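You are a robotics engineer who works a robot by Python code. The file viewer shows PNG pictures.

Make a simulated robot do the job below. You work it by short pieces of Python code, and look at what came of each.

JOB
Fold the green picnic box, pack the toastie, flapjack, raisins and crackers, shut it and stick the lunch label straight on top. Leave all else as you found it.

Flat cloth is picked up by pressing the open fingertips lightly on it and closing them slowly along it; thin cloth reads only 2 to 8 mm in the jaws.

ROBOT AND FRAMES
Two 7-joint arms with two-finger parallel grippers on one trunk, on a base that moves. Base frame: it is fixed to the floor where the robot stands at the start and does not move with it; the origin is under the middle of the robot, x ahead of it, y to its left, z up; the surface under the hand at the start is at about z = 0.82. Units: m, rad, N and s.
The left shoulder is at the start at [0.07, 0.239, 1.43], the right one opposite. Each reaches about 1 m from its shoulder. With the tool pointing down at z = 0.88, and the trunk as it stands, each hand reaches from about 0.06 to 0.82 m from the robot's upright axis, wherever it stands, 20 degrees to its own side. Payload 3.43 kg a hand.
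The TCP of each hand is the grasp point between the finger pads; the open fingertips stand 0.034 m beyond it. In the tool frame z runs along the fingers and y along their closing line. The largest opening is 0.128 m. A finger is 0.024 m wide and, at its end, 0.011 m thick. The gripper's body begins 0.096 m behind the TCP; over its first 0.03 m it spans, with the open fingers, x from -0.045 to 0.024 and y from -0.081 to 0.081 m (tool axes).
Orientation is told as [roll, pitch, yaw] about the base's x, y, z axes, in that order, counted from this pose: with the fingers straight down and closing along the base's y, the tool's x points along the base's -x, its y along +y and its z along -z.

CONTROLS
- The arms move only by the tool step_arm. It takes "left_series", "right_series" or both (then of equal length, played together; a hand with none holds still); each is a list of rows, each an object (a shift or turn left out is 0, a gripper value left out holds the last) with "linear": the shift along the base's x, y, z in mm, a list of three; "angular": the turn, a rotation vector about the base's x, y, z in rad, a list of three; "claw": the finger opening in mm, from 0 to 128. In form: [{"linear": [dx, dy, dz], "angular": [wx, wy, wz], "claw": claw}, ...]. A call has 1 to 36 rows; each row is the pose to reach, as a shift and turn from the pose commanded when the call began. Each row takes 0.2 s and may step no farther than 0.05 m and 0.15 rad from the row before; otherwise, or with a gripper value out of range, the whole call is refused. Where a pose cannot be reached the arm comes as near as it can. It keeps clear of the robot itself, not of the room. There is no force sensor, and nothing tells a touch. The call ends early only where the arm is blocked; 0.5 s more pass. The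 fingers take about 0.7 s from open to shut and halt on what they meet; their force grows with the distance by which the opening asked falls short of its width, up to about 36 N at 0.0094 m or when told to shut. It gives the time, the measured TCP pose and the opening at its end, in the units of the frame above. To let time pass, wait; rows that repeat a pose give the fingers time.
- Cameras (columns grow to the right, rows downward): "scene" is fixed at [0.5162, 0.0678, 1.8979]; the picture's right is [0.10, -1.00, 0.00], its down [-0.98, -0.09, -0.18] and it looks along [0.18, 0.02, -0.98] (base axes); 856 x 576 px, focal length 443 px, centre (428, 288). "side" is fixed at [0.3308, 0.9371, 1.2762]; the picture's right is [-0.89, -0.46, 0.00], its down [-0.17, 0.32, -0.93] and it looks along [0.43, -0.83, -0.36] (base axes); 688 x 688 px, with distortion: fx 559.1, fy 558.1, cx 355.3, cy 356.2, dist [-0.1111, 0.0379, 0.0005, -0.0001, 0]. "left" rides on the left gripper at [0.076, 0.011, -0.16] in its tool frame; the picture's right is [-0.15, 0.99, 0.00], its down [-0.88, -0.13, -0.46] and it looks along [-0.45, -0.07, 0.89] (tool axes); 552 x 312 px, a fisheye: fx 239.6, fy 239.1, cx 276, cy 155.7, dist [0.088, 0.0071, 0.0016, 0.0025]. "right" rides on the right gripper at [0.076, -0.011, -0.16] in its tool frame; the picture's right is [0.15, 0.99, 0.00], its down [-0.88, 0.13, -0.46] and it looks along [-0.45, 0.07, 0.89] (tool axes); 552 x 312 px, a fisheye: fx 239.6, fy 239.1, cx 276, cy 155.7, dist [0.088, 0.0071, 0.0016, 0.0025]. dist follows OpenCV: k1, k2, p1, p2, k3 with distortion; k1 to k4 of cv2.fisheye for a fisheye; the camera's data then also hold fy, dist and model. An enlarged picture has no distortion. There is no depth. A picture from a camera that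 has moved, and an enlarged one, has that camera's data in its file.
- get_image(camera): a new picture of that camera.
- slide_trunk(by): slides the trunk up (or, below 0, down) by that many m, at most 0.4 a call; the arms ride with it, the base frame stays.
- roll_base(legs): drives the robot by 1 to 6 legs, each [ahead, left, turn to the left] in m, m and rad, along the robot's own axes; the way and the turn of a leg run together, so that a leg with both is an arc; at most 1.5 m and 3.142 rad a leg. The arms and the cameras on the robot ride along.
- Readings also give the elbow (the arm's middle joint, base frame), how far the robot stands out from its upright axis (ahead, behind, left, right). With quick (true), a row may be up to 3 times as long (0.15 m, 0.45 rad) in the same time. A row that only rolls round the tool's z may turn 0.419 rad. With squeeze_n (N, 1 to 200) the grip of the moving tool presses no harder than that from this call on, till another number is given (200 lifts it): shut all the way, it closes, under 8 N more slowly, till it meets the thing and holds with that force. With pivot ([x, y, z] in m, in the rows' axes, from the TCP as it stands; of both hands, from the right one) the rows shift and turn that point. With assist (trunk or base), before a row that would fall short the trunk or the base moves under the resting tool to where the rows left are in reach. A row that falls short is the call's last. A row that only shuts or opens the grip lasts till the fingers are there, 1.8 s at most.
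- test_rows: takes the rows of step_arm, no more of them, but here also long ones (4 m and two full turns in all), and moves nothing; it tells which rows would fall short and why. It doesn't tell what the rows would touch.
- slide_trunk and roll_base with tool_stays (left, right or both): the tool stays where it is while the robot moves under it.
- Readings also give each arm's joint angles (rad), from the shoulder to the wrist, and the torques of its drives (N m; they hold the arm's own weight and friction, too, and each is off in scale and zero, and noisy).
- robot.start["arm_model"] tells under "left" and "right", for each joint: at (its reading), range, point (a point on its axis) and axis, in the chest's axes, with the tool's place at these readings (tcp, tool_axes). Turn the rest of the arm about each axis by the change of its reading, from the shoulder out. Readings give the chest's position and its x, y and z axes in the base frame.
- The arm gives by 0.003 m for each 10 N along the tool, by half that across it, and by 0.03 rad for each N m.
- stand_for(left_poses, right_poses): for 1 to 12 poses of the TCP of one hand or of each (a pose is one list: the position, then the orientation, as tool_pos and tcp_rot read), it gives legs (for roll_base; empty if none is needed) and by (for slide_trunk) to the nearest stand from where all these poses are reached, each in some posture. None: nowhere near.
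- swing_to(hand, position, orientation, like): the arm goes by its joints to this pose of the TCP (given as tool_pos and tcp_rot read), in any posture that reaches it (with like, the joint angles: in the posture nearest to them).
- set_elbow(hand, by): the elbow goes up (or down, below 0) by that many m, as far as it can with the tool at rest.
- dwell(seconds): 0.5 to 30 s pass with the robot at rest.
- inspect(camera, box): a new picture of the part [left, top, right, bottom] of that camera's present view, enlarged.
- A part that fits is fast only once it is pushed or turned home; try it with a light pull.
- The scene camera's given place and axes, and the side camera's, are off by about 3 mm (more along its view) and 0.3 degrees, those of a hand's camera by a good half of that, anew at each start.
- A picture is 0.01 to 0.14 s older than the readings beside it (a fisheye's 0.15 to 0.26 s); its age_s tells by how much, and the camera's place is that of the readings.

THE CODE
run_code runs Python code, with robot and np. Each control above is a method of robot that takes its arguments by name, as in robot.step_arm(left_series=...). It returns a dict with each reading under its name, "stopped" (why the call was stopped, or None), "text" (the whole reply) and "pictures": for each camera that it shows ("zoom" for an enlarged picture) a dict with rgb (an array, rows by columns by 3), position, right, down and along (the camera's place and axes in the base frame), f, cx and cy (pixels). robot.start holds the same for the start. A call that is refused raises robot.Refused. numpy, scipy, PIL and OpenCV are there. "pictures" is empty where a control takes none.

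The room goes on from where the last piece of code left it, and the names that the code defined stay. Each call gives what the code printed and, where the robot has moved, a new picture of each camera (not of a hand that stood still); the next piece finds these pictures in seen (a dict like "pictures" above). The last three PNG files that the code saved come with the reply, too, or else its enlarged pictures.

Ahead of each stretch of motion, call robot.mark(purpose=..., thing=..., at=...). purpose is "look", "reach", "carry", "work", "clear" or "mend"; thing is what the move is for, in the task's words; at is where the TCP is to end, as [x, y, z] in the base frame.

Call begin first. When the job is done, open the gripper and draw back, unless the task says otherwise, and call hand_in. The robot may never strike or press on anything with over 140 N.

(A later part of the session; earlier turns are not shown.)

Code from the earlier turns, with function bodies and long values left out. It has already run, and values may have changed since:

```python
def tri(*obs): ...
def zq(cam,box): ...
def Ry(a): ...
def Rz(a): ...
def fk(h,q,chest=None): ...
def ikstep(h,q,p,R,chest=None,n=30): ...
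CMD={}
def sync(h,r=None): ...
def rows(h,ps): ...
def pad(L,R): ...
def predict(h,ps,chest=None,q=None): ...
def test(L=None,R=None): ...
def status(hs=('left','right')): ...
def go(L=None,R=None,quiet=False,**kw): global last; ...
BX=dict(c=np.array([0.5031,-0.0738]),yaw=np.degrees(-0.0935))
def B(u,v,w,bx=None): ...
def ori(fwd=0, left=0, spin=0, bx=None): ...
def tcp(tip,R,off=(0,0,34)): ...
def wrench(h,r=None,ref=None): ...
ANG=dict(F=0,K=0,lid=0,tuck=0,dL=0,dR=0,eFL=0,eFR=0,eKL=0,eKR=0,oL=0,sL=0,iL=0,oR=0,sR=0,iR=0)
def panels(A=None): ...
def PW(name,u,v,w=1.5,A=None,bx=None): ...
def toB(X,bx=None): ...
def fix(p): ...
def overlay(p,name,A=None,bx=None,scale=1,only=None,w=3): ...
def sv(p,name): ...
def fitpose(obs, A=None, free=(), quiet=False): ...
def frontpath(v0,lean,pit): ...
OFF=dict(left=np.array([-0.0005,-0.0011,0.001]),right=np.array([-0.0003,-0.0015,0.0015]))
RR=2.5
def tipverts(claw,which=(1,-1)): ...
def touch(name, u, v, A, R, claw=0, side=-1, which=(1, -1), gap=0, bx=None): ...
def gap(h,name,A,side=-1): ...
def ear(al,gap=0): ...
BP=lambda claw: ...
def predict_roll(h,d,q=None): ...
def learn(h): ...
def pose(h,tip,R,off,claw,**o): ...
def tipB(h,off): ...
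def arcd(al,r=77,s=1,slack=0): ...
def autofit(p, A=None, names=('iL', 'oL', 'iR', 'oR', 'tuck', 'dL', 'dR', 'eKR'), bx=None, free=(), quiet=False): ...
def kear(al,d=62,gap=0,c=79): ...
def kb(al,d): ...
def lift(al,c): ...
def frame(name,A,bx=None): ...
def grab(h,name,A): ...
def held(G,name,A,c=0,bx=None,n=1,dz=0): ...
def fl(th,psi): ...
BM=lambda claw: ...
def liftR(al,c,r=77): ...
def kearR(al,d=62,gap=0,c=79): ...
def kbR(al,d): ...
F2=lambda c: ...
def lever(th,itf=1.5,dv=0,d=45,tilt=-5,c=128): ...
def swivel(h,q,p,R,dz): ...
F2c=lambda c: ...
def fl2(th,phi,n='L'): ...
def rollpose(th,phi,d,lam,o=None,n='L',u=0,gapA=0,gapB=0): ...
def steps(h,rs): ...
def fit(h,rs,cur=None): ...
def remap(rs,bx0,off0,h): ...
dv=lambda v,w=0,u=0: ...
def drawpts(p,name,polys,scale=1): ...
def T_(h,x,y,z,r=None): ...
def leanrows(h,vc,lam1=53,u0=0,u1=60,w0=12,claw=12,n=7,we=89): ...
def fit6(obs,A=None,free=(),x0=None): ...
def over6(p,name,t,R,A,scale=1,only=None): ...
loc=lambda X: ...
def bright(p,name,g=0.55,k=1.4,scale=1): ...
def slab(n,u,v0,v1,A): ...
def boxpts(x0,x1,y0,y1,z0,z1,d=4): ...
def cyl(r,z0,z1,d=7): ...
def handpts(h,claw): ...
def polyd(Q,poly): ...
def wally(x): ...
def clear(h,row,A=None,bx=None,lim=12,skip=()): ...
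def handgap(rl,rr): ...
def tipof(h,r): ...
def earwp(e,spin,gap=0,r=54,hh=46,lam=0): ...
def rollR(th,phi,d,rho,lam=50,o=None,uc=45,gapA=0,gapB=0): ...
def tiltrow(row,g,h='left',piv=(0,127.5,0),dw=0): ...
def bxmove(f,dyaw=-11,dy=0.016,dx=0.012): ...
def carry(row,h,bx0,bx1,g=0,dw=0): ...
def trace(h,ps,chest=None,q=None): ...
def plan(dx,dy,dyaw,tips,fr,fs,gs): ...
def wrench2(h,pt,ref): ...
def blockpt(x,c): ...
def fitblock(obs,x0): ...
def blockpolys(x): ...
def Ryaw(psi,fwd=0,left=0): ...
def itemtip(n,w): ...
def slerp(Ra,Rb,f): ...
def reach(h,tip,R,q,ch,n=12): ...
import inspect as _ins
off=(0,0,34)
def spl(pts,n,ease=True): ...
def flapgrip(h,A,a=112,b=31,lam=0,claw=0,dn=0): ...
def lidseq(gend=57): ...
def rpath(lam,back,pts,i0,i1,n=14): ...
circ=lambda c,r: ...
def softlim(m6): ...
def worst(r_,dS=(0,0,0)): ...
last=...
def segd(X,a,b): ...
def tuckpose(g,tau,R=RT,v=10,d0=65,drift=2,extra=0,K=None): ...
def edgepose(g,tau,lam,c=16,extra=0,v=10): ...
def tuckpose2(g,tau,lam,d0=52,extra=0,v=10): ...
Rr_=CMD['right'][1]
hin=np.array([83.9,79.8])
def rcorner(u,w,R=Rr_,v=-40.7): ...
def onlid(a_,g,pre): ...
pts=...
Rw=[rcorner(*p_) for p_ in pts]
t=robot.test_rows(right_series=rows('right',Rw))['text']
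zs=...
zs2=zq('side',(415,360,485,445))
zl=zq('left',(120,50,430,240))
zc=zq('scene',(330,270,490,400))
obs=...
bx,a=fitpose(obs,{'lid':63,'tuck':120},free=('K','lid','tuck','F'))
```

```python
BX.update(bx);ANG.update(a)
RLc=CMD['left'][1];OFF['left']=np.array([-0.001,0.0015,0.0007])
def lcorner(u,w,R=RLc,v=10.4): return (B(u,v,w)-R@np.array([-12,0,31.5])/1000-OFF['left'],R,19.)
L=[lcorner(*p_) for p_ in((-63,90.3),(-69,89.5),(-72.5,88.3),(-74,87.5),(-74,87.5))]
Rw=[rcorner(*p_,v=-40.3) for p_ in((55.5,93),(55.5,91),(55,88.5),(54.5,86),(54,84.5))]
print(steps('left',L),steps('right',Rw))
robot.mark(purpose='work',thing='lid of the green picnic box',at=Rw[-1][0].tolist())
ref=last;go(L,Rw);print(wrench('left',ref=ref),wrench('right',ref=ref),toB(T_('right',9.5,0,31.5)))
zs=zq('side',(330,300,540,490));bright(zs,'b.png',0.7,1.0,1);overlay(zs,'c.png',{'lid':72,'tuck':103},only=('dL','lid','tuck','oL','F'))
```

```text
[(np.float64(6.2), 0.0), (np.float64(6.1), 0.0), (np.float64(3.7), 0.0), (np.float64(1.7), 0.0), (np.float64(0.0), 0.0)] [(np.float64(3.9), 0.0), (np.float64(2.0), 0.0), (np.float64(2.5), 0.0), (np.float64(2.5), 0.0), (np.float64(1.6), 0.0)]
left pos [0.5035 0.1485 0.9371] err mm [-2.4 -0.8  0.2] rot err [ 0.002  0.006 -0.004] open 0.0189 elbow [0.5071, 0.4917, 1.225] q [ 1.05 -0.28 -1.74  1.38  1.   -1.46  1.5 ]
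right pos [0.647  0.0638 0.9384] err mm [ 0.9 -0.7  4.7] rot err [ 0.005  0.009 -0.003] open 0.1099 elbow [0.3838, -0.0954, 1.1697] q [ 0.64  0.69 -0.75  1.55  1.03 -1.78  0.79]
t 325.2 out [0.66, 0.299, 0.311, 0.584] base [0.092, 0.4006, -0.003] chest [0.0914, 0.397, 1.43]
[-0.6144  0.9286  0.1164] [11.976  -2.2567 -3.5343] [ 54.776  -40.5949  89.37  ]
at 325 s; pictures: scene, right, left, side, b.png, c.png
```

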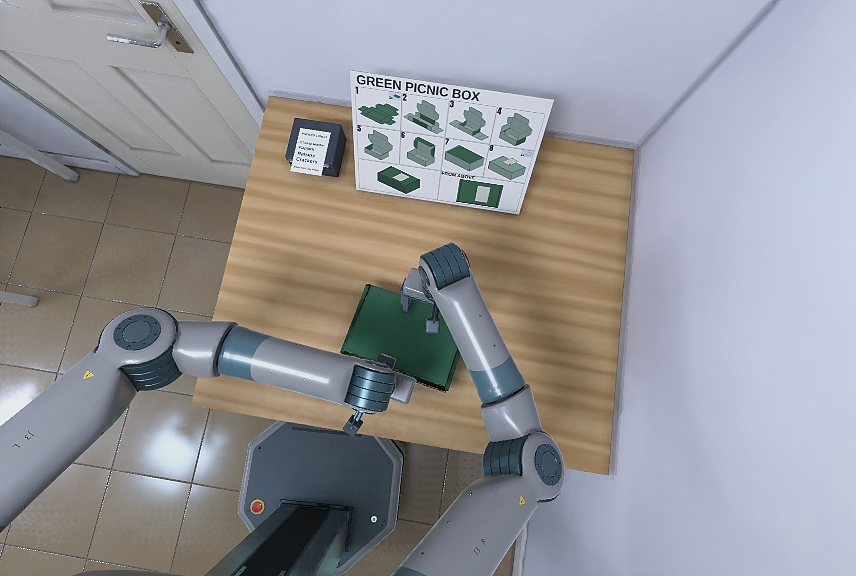

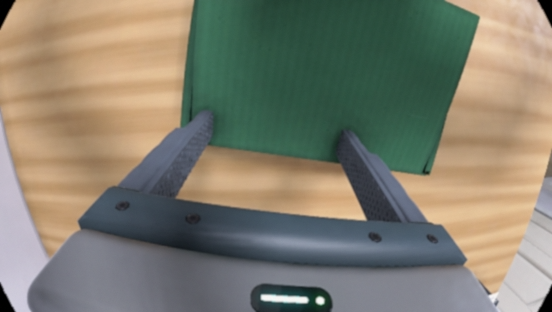

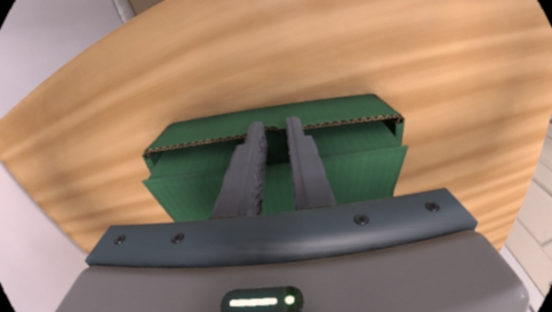

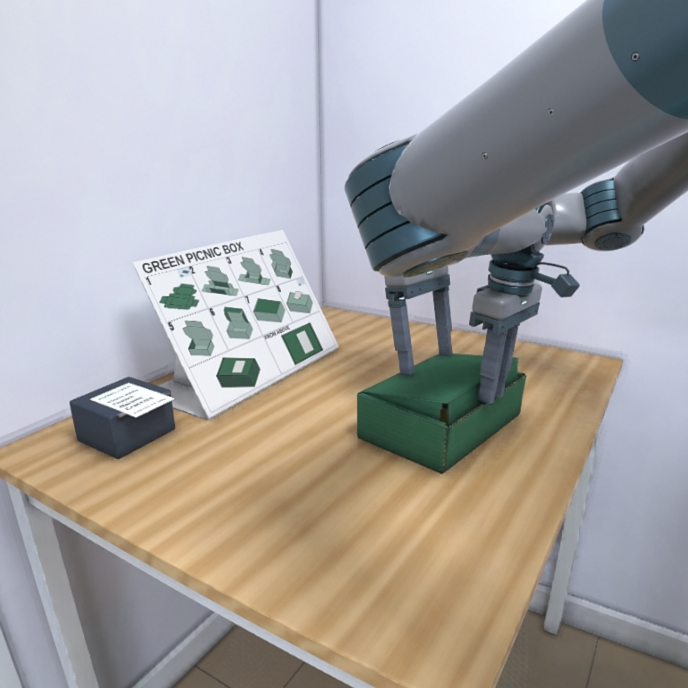

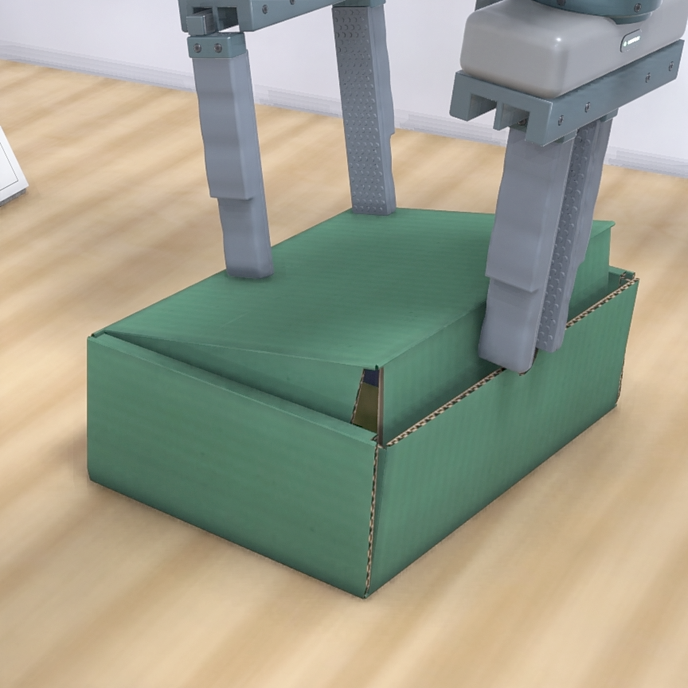

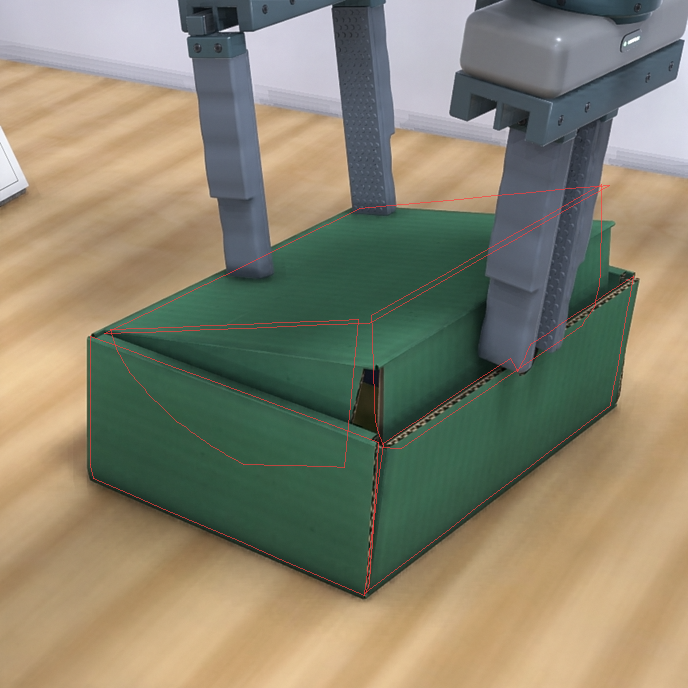

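```python
ld=zq('scene',(275,110,360,185));sv(ld,'a.png')
ls=zq('side',(60,360,190,470));sv(ls,'b.png')
cd=zq('scene',(425,135,545,220));sv(cd,'c.png')
```

```text
at 325 s; pictures: a.png, b.png, c.png
```

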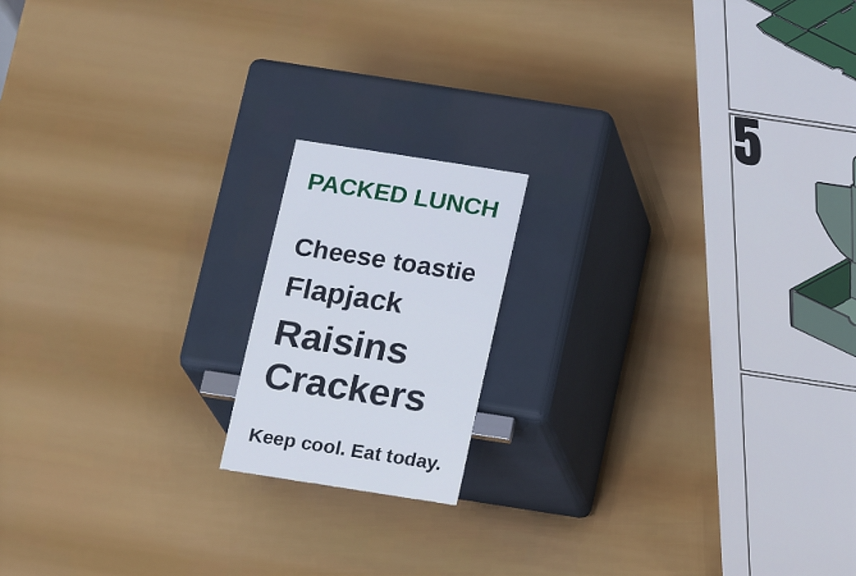

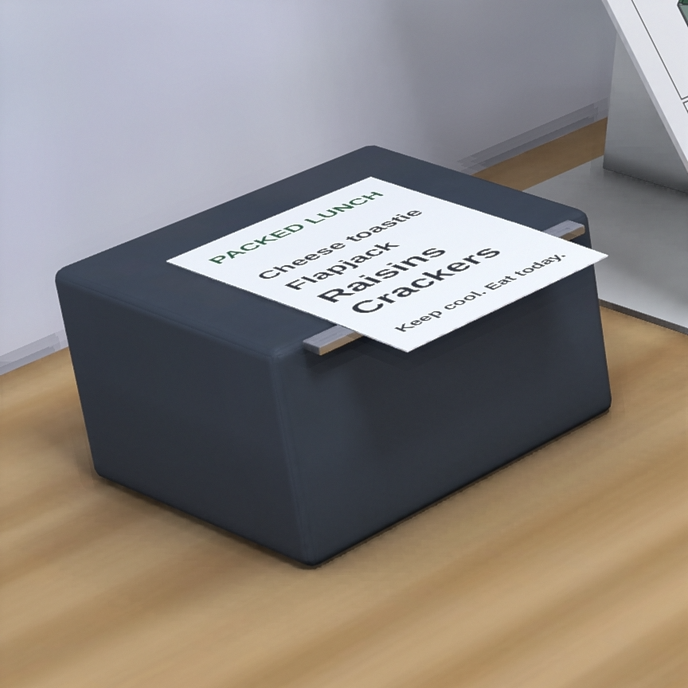

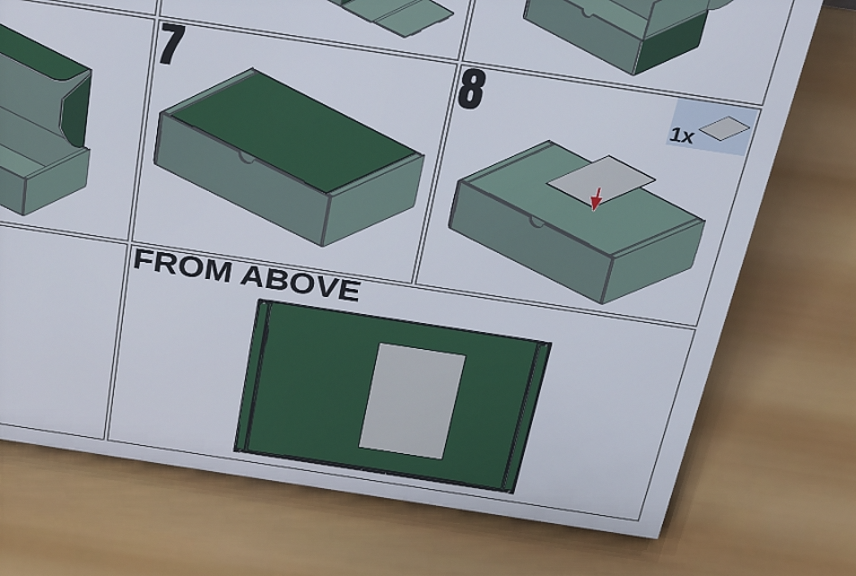

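```python
import cv2
cd2=zq('scene',(450,172,510,214));sv(cd2,'a.png')
cd3=zq('scene',(484,145,534,185));sv(cd3,'b.png')
sc=[(296,140),(529,175),(457,505),(220,468)];sd=[(166,260),(372,177),(608,256),(407,352)]
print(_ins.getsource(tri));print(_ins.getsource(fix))
LP=[]
for a_,b_ in zip(sc,sd):
    r=tri([(fix(ld),a_),(fix(ls),b_)]) if True else None;print(r)
```

```text
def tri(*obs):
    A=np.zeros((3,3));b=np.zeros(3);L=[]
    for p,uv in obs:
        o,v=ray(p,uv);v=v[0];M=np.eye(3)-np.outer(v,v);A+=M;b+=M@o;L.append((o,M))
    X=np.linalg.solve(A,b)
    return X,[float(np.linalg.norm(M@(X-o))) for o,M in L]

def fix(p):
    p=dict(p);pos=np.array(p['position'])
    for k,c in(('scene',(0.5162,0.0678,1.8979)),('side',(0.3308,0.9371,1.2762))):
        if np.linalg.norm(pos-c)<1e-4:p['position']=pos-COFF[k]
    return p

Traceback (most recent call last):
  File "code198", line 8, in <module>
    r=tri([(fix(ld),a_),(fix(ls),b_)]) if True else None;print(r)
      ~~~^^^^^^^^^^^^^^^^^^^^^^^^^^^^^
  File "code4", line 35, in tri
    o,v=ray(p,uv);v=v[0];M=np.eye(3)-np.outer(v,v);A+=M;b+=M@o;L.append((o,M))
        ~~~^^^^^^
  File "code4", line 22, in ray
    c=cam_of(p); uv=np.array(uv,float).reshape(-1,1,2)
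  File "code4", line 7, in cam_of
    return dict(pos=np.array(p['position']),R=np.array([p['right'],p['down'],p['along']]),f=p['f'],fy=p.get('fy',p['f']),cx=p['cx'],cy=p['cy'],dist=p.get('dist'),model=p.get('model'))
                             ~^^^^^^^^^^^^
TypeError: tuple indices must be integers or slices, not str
at 325 s; pictures: a.png, b.png
```

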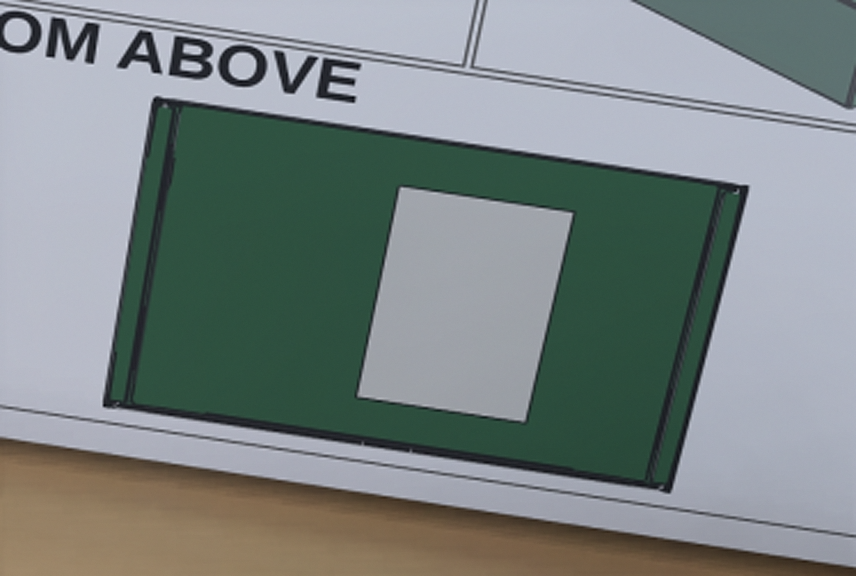

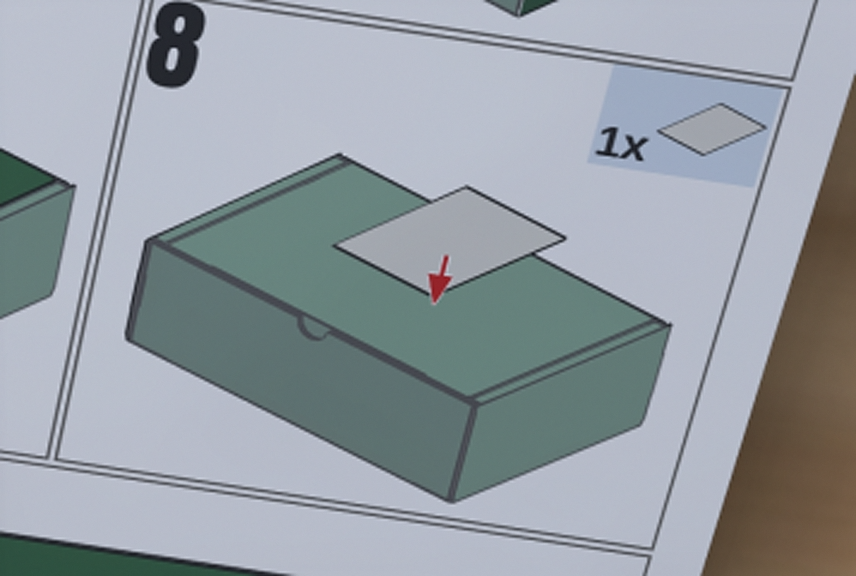

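```python
H=cv2.getPerspectiveTransform(np.float32([(154,97),(749,186),(670,492),(103,406)]),np.float32([(83,127.5),(83,-127.5),(-83,-127.5),(-83,127.5)]))
q=cv2.perspectiveTransform(np.float32([[(400,186),(575,212),(526,423),(357,397)]]),H)[0];print(q,q.mean(0))
LP=[]
for a_,b_ in zip(sc,sd):
    X,e=tri((fix(ld),a_),(fix(ls),b_));LP.append(X);print(X,e)
LP=np.array(LP);print([np.linalg.norm(LP[i]-LP[(i+1)%4]).round(4) for i in range(4)])
e=(LP[0]+LP[1]-LP[2]-LP[3]);print('yaw',np.degrees(np.arctan2(e[1],e[0])),'near mid',(LP[2]+LP[3])/2)
for a_,b_ in[((201,391),(322,347)),((512,439),(584,226)),((207,371),(303,341)),((514,417),(567,221))]: print('bar',tri((fix(ld),a_),(fix(ls),b_)))
print('disp',tri((fix(ld),(182,358)),(fix(ls),(276,360))),tri((fix(ld),(253,60)),(fix(ls),(57,272))),tri((fix(ld),(588,515)),(fix(ls),(611,408))))
```

```text
[[ 56.7482  17.3785]
 [ 56.868  -58.1374]
 [-57.3344 -58.1637]
 [-57.1075  17.2804]] [ -0.2064 -20.4105]
[1.0721 0.4335 0.8961] [7.864295827773532e-05, 7.864295827767169e-05]
[1.0671 0.3575 0.8958] [0.00031134181858902683, 0.000311341818589351]
[0.9537 0.365  0.8947] [0.00043318790303420896, 0.00043318790303391454]
[0.9587 0.4409 0.8947] [0.0005435845399808026, 0.0005435845399810457]
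[np.float64(0.0762), np.float64(0.1137), np.float64(0.0761), np.float64(0.1136)]
yaw -3.7511363404832965 near mid [0.9562 0.403  0.8947]
bar (array([0.9836, 0.4506, 0.8949]), [0.000810434337894431, 0.0008104343378948852])
bar (array([0.9777, 0.3511, 0.8942]), [0.000299876924115364, 0.0002998769241155207])
bar (array([0.9912, 0.4503, 0.8947]), [0.00018929448642414736, 0.00018929448642377228])
bar (array([0.9849, 0.3513, 0.8946]), [0.00035212585035668633, 0.0003521258503569797])
disp (array([0.9948, 0.4589, 0.8921]), [0.0014882047594680107, 0.001488204759468446]) (array([1.0996, 0.4522, 0.8939]), [0.00027434565378757367, 0.0002743456537875512]) (array([0.9861, 0.3426, 0.8212]), [0.0004784591799622998, 0.00047845917996221883])
at 325 s; pictures: none, as the robot has not moved
```

```python
ANG['lid']=80;ANG['tuck']=96
R5=CMD['left'][1];R0=ori(3)
OFF['left']=np.array([-0.001,0.,0.0005])
L=[(tcp(B(u,10,w),R_)-OFF['left'],R_,19.) for u,w,R_ in((-96,92,R5),(-96,114,R5),(-78,124,R5),(-58,114,R0),(-56,98,R0),(-56,84,R0),(-56,76,R0),(-56,73,R0))]
for r_ in L[:5]: print(clear('left',r_,lim=12))
c=CMD['right'];RW=ori(0,12,0)
Rw=[tuple(c)]*4+[(c[0]+[0,0,.02],c[1],110.)]
P,f=spl([(64,-42,103),(70,-70,135),(70,-130,150),(60,-175,150)],5)
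for p_,f_ in zip(P,f):
    R_=slerp(c[1],RW,f_);Rw.append((tcp(B(*p_),R_),R_,110-f_*100))
L=fit('left',L);Rw=fit('right',Rw);Lp,Rp_=pad(L,Rw);print([handgap(a_,b_) for a_,b_ in zip(Lp,Rp_)]);print([worst(r_) for r_ in Rw])
test(L,Rw)
```

```text
{'f+/tuck': 8.5, 'f-/tuck': 8.5}
{'f+/tuck': 11.6, 'f-/tuck': 11.6}
{}
{'f+/lid': 4.1, 'f+/tuck': 5.9, 'f-/lid': 4.1, 'f-/tuck': 5.9}
{'f+/lid': -1.2, 'f+/tuck': 4.9, 'f-/lid': -1.2, 'f-/tuck': 4.9}
[62, 59, 43, 27, 24, 33, 64, 98, 108, 115]
[np.float64(0.254), np.float64(0.254), np.float64(0.254), np.float64(0.254), np.float64(0.249), np.float64(0.231), np.float64(0.201), np.float64(0.173), np.float64(0.153), np.float64(0.142)]
n rows 10 every row is in reach
left pred q [ 1.05 -0.3  -1.72  1.21  1.04 -1.41  1.36] err 0.0001 elbow end [0.4999 0.4769 1.2276] y range 0.477 0.492
right pred q [ 0.39  1.05 -0.47  1.72  1.27 -1.5   0.59] err 0.0001 elbow end [ 0.2663 -0.2087  1.2321] y range -0.209 -0.094
at 325 s; pictures: scene, side
```

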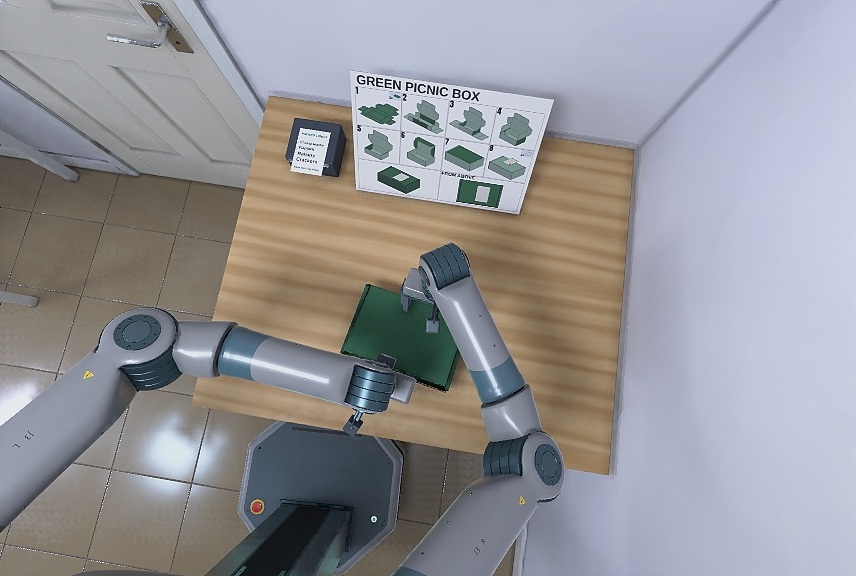

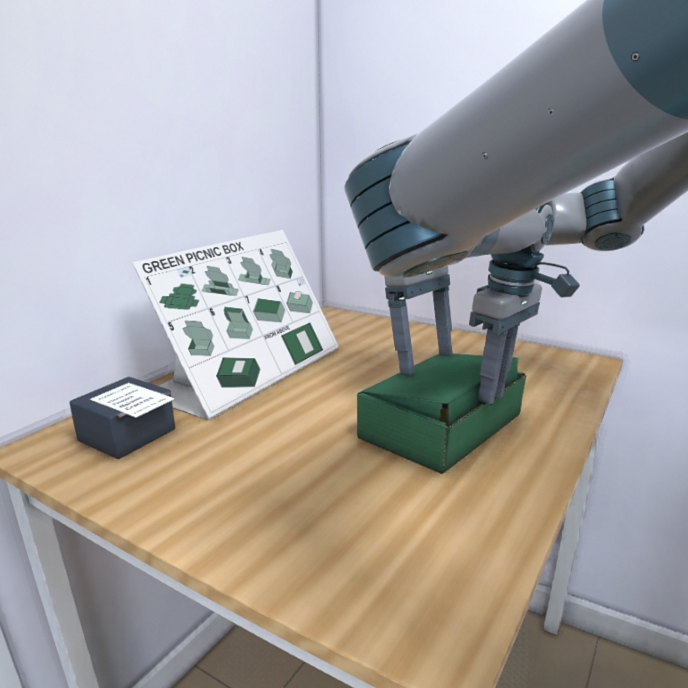

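```python
L=[(tcp(B(u,10,w),R_)-OFF['left'],R_,19.) for u,w,R_ in((-96,93,R5),(-96,118,R5),(-80,129,R5),(-62,117,R0),(-60,99,R0),(-60,85,R0),(-60,76,R0),(-60,73,R0))]
Rw=[tuple(c)]*2+[(c[0]+[0,0,.018],c[1],110.)]
P,f=spl([(64,-42,101),(68,-62,128),(68,-105,140),(65,-140,140)],5)
for p_,f_ in zip(P,f):
    R_=slerp(c[1],RW,f_);Rw.append((tcp(B(*p_),R_),R_,110-f_*100))
L=fit('left',L);Rw=fit('right',Rw);Lp,Rp_=pad(L,Rw);print([handgap(a_,b_) for a_,b_ in zip(Lp,Rp_)])
robot.mark(purpose='work',thing='lid of the green picnic box',at=L[-1][0].tolist())
ref=last;go(L,Rw);print(wrench('left',ref=ref),tipB('left',off))
zs=zq('side',(340,330,540,490));bright(zs,'b.png',0.7,1.0,1);overlay(zs,'c.png',{'lid':91,'tuck':88},only=('lid','oL','F'))
```

```text
[62, 59, 45, 37, 53, 84, 97, 100]
left pos [0.5312 0.1434 0.9311] err mm [-0.8 -0.6  4.8] rot err [-0.    -0.001 -0.003] open 0.0189 elbow [0.5039, 0.4838, 1.2253] q [ 1.05 -0.29 -1.71  1.26  1.03 -1.43  1.39]
right pos [ 0.6178 -0.0382  0.9929] err mm [ 0.7  0.3 -0.2] rot err [ 0.001 -0.     0.003] open 0.0096 elbow [0.2848, -0.1941, 1.2162] q [ 0.42  1.   -0.49  1.74  1.22 -1.52  0.65]
t 327.4 out [0.574, 0.299, 0.311, 0.678] base [0.0921, 0.4006, -0.003] chest [0.0932, 0.3961, 1.4305]
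[ -2.19    -0.2431 -10.2968] [-59.6284   9.4663  77.3477]
at 327 s; pictures: scene, right, left, side, b.png, c.png
```

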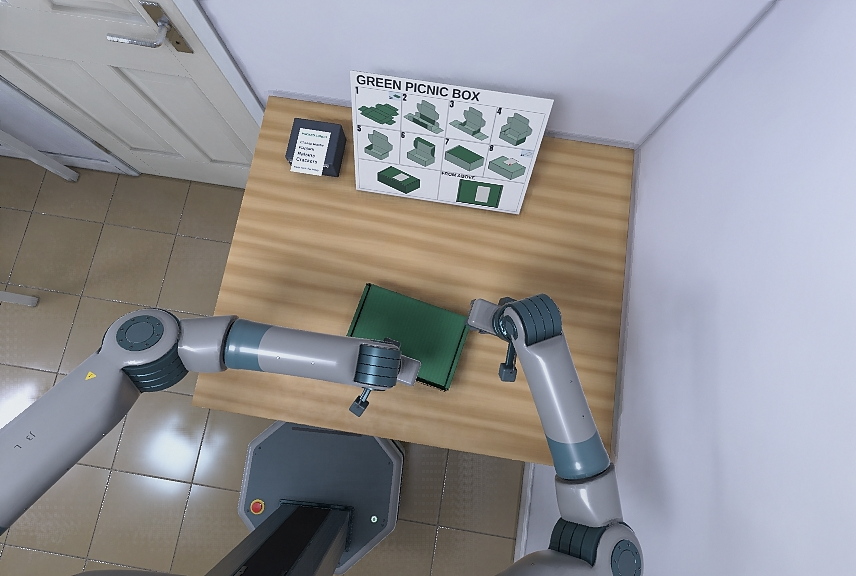

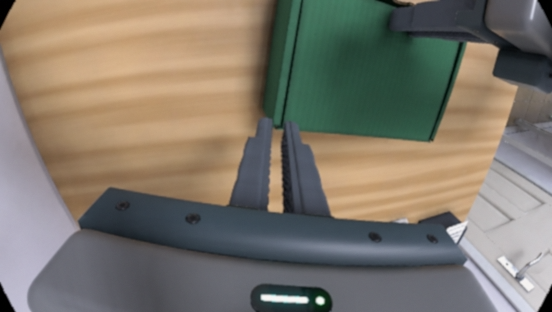

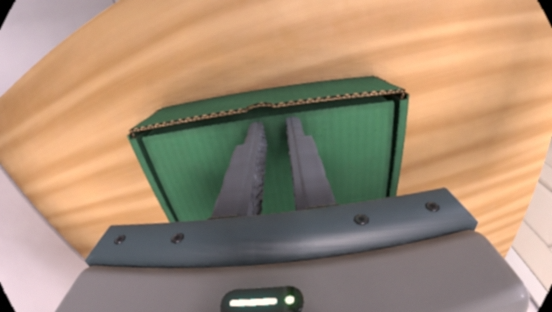

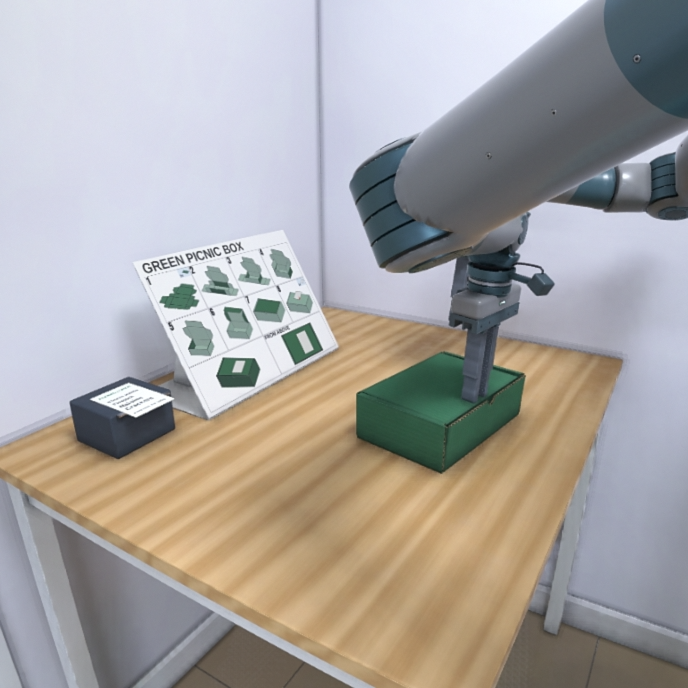

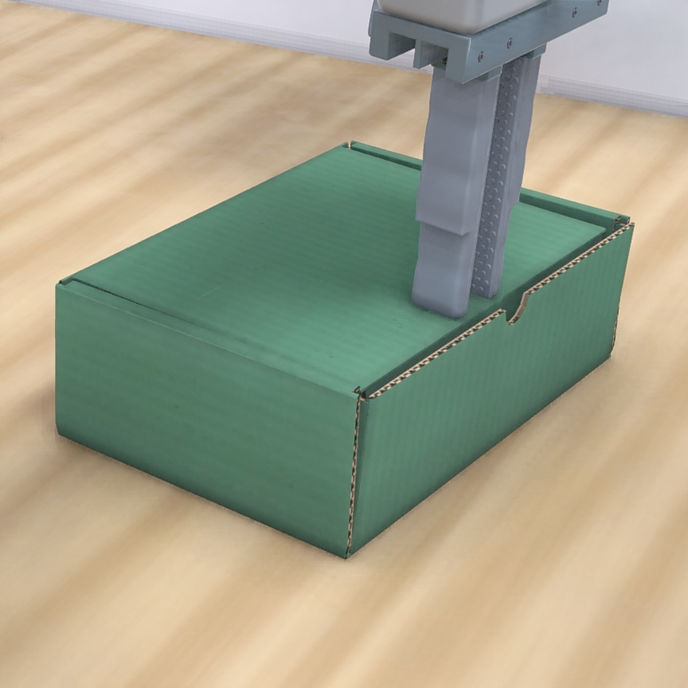

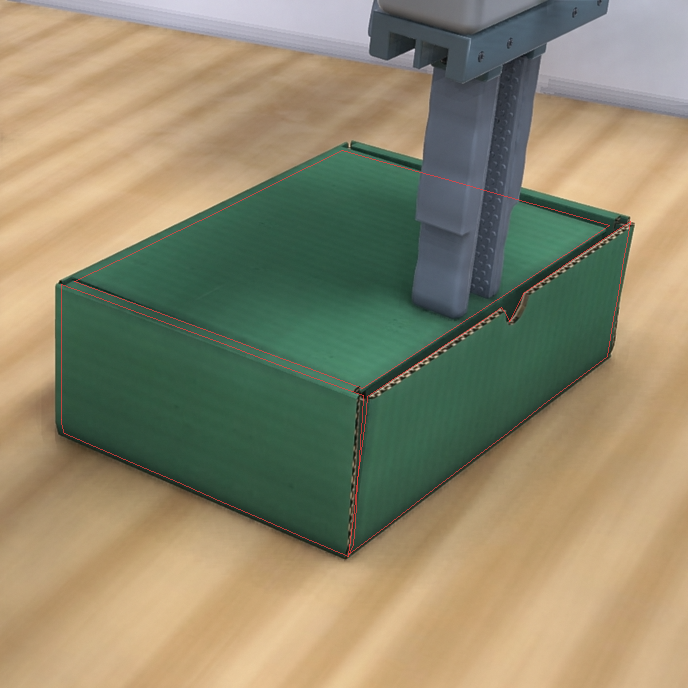

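```python
for k,Q in handpts('left',10).items(): print(k,Q.min(0),Q.max(0))
print(last['trunk travel left (down, up)'])
N0=(LP[2]+LP[3])/2;YL=-3.75
RH=np.array([[0,0,1],[1,0,0],[0,1,0.]])
def lgrip(p,yo,yaw=YL): return Rz(yaw)@Ry(p)@Rz(yo)@RH
print(lgrip(6,0).round(2))
```

```text
rail [ -24.  -67. -113.] [ 24.  67. -96.]
body [ -45.  -70. -146.] [ 24.  70. -96.]
wrist [ -51.9463  -52.     -285.    ] [  52.       51.9483 -151.    ]
cam [  36.   -8. -198.] [ 108.   32. -150.]
f+ [-12.    5.3 -96. ] [12. 23. 33.]
f- [-12. -23. -96.] [12.  -5.3 33. ]
[-0.91, 0.03]
[[ 0.07  0.1   0.99]
 [ 1.   -0.01 -0.07]
 [ 0.    0.99 -0.1 ]]
at 327 s; pictures: none, as the robot has not moved
```

```python
softlim(1.785)
ch0=(np.array(last['chest position']),np.array(last['chest axes']).T)
e1=Rz(YL)@[1,0,0]
def lin(h,p0,R0,p1,R1,n): return [(p0+(p1-p0)*f,slerp(R0,R1,f),20) for f in np.linspace(0,1,n+1)[1:]]
def run(h,rs,q,ch):
    E=[];w=0
    for r_ in rs:
        q,e=ikstep(h,q,r_[0],r_[1],ch);w=max(w,e);E.append(fk(h,q,ch)[2][3])
    return q,np.array(E),w
for yo in(0,-15,-25):
  for dz in(0.10,0.16):
    Rg=lgrip(5,yo);pg=tcp(N0+e1*0.017,Rg);pre=pg-Rg[:,2]*0.05
    q,E,w1=run('left',lin('left',CMD['left'][0]+[0,0,.05],CMD['left'][1],pre+[0,0,dz],Rg,16),last['left_joint angles'],ch0)
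    ch1=(ch0[0]-[0,0,dz],ch0[1])
    q2,E2,w2=run('left',lin('left',pre,Rg,pg,Rg,3),q,ch1)
    Rq=lgrip(8,yo,BX['yaw']);pq=tcp(B(-40,-20,96),Rq)
    q3,E3,w3=run('left',lin('left',pg+[0,0,.05],Rg,pq,Rq,16),q2,ch1)
    print(yo,dz,'err',np.round([w1,w2,w3],4),'\n  grip',q2.round(2),E2[-1].round(2),'\n  lay',q3.round(2),E3[-1].round(2),'ymax',max(E[:,1].max(),E3[:,1].max()).round(2),'zmin',E3[:,2].min().round(2),'wrist',fk('left',q3,ch1)[2][5].round(2))
softlim(2.01)
```

```text
0 0.1 err [0.     0.     0.0001] 
  grip [ 1.25 -0.08 -2.5   0.9  -0.14 -1.1   0.99] [0.55 0.58 1.17] 
  lay [ 0.71 -0.3  -1.99  1.49 -0.64 -1.76  0.16] [0.41 0.48 1.02] ymax 0.6 zmin 1.02 wrist [0.29 0.17 0.95]
0 0.16 err [0.     0.     0.0521] 
  grip [ 1.41 -0.05 -2.53  1.11 -0.06 -1.16  0.98] [0.58 0.59 1.18] 
  lay [ 0.66 -0.27 -1.83  1.64 -0.73 -1.76 -0.07] [0.4  0.49 0.95] ymax 0.61 zmin 0.95 wrist [0.29 0.17 0.95]
-15 0.1 err [0. 0. 0.] 
  grip [ 1.27  0.04 -2.51  0.95 -0.51 -0.96  1.21] [0.56 0.63 1.18] 
  lay [ 1.09 -0.36 -2.36  1.66 -0.32 -1.75  0.58] [0.49 0.46 1.13] ymax 0.66 zmin 1.13 wrist [0.31 0.24 0.95]
-15 0.16 err [0.     0.     0.0001] 
  grip [ 1.42  0.07 -2.53  1.15 -0.42 -1.01  1.15] [0.58 0.64 1.18] 
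  lay [ 1.1  -0.29 -2.2   1.8  -0.36 -1.77  0.39] [0.51 0.48 1.07] ymax 0.67 zmin 1.07 wrist [0.31 0.24 0.95]
-25 0.1 err [0.0001 0.     0.    ] 
  grip [ 1.27  0.08 -2.54  0.88 -0.8  -0.88  1.45] [0.56 0.65 1.18] 
  lay [ 1.16 -0.31 -2.43  1.72 -0.41 -1.62  0.66] [0.52 0.48 1.15] ymax 0.69 zmin 1.15 wrist [0.34 0.28 0.95]
-25 0.16 err [0.0001 0.     0.0002] 
  grip [ 1.41  0.13 -2.53  1.1  -0.72 -0.9   1.35] [0.58 0.67 1.18] 
  lay [ 1.31 -0.34 -2.38  1.87 -0.3  -1.69  0.66] [0.53 0.47 1.15] ymax 0.71 zmin 1.15 wrist [0.34 0.28 0.95]
at 327 s; pictures: none, as the robot has not moved
```

```python
ANG['lid']=91;ANG['tuck']=88
Rg=lgrip(5,-22);pg=tcp(N0+e1*0.0145,Rg);pre=pg-Rg[:,2]*0.05
c=CMD['left'];p0=c[0]+[0,0,.045]
L=[(c[0]+[0,0,.012],c[1],19.),(p0,c[1],19.)]
P,f=spl([p0,p0+[.03,.04,.045],(0.70,0.33,1.04),pre+[0,0,.10]],16)
for i,p_ in enumerate(P): L.append((p_,slerp(c[1],Rg,(i+1)/16),19.+(i+1)/16*5))
L=fit('left',L);print(len(L),[clear('left',r_,lim=25) for r_ in L[2:]],min(handgap(r_,CMD['right']) for r_ in L))
t=robot.test_rows(left_series=rows('left',L))['text'];print(t);predict('left',L)
if 'every row is in reach' in t:
    robot.mark(purpose='reach',thing='lunch label',at=pg.tolist())
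    go(L)
    zs=zq('side',(340,330,540,490));bright(zs,'b.png',0.7,1.0,1)
```

```text
18 [{}, {}, {}, {}, {}, {}, {}, {}, {}, {}, {}, {}, {}, {}, {}, {}] 95
every row is in reach
left pred q [ 1.33  0.15 -2.56  1.18 -0.67 -1.05  1.27] err 0.0001 elbow end [0.566  0.6797 1.3058] y range 0.48 0.681
left pos [0.8939 0.4372 1.0023] err mm [-1.4 -1.3  0.8] rot err [ 0.005 -0.003  0.003] open 0.0236 elbow [0.5402, 0.7417, 1.2595] q [ 1.19  0.31 -2.14  1.23 -0.86 -0.89  0.99]
t 331.6 out [0.842, 0.299, 0.431, 0.678] base [0.0921, 0.4006, -0.003] chest [0.0955, 0.3966, 1.4291]
at 332 s; pictures: scene, left, side, b.png
```

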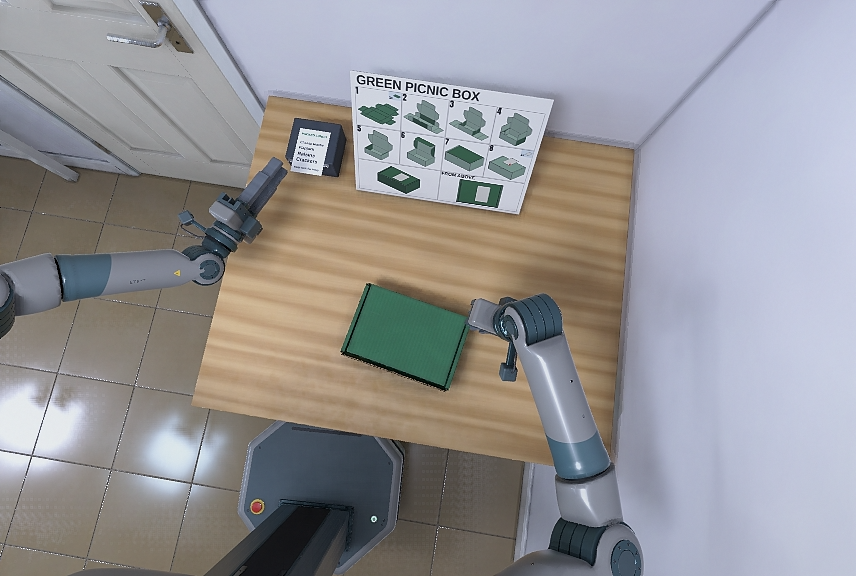

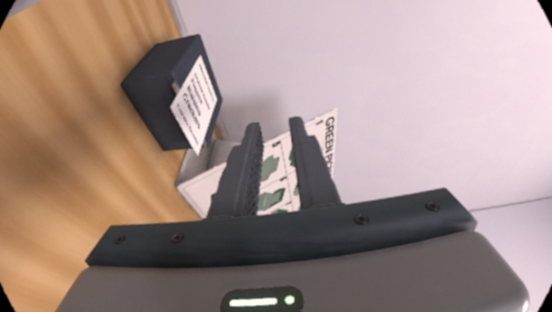

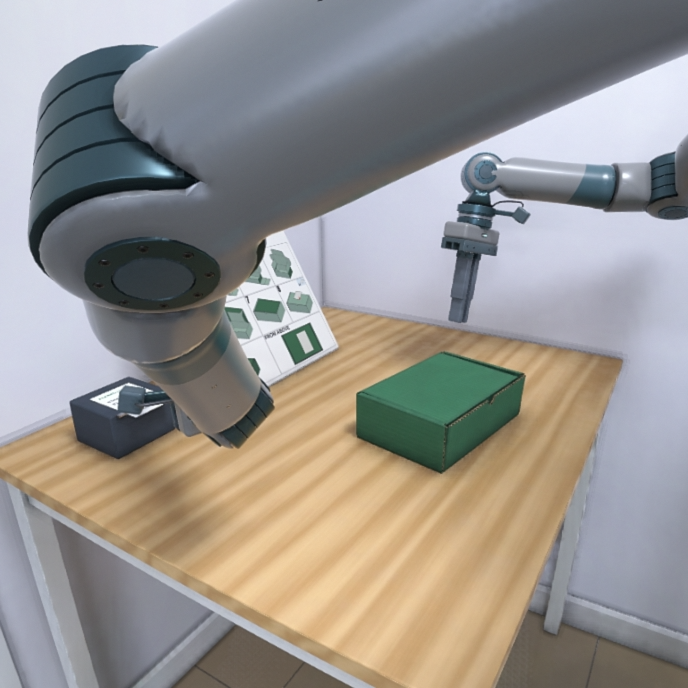

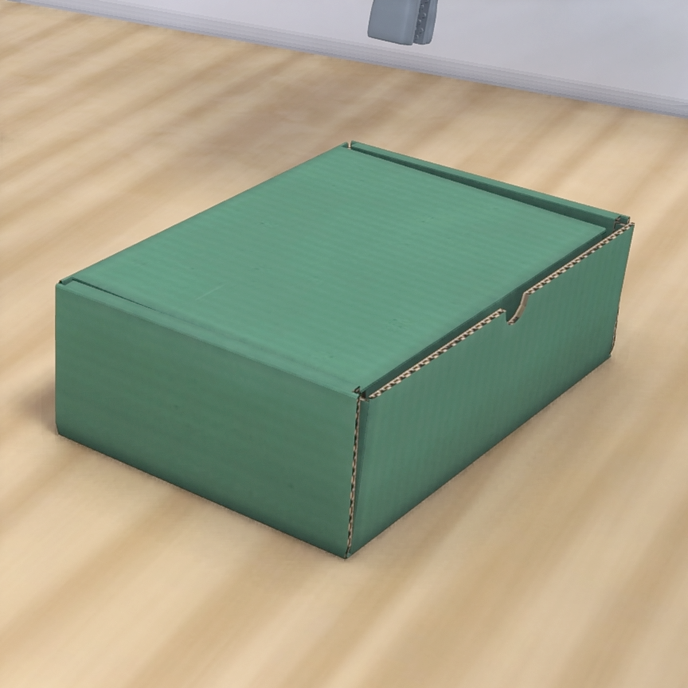

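```python
print(worst(CMD['right']),worst(CMD['right'],(0,0,-.1)))
if worst(CMD['right'],(0,0,-.1))>0.11:
    robot.mark(purpose='reach',thing='lunch label',at=pre.tolist())
    last=robot.slide_trunk(by=-0.10,tool_stays='right');print(last['stopped'])
    for h in('left','right'): sync(h);OFF[h]=np.zeros(3)
    status();print(pre,pg)
    zl=zq('left',(190,30,380,200));drawpts(zl,'a.png',[np.r_[LP,LP[:1]]])
```

```text
0.155 0.142
None
left pos [0.8942 0.4382 0.9036] err mm [0. 0. 0.] rot err [0. 0. 0.] open 0.0236 elbow [0.5394, 0.7397, 1.157] q [ 1.18  0.31 -2.13  1.22 -0.86 -0.88  0.99]
right pos [ 0.6183 -0.0386  0.993 ] err mm [0. 0. 0.] rot err [0. 0. 0.] open 0.0096 elbow [0.2967, -0.2087, 1.1563] q [ 0.54  1.06 -0.45  1.85  1.35 -1.68  0.74]
t 333.7 out [0.843, 0.299, 0.431, 0.694] base [0.0921, 0.4006, -0.003] chest [0.0946, 0.3971, 1.3304]
[0.8953 0.4385 0.9015] [0.9402 0.4168 0.8975]
at 334 s; pictures: scene, left, side, a.png
```

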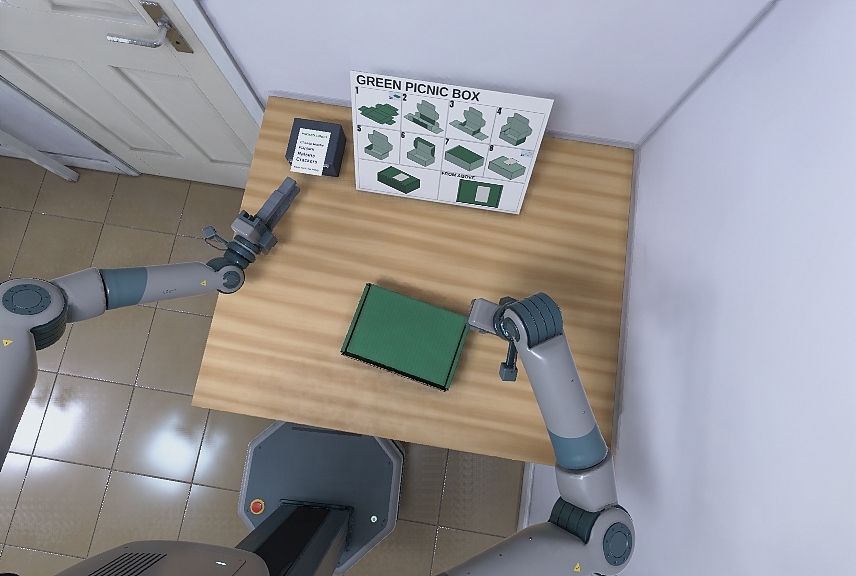

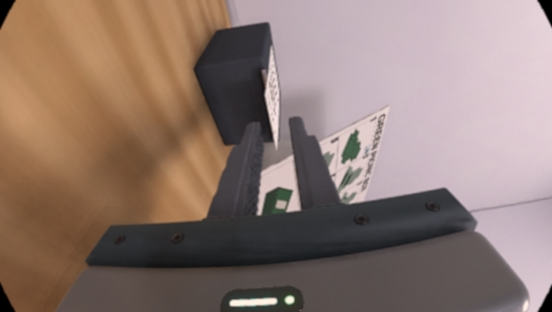

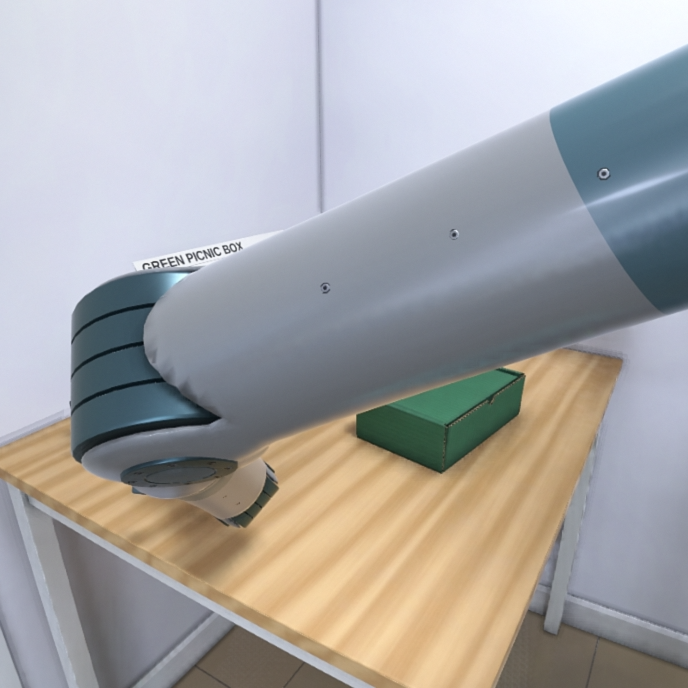

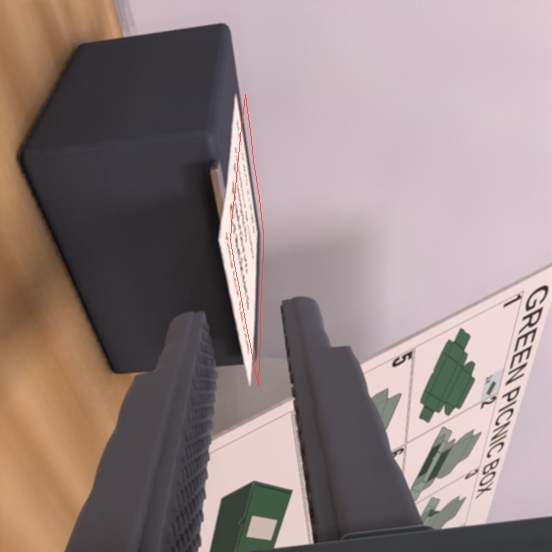

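```python
L=[(pg-Rg[:,2]*d_+[0,0,z_],Rg,24.) for d_,z_ in((0.030,-0.0015),(0.008,-0.0005),(0.0,0.))]
robot.mark(purpose='reach',thing='lunch label',at=pg.tolist())
go(L)
zl=zq('left',(220,40,340,160));drawpts(zl,'a.png',[np.r_[LP,LP[:1]]])
zc=zq('scene',(275,115,355,205));sv(zc,'b.png')
print(T_('left',0,0,34),N0+e1*0.0145)
```

```text
left pos [0.9424 0.417  0.8967] err mm [ 2.2  0.2 -0.8] rot err [-0.005  0.006 -0.005] open 0.0236 elbow [0.5442, 0.6944, 1.1416] q [ 1.15  0.2  -2.1   0.96 -0.95 -0.75  1.14]
t 334.8 out [0.89, 0.299, 0.384, 0.694] base [0.0921, 0.4006, -0.003] chest [0.0944, 0.3971, 1.3305]
[0.9728 0.4021 0.8939] [0.9707 0.402  0.8947]
at 335 s; pictures: scene, left, side, a.png, b.png
```

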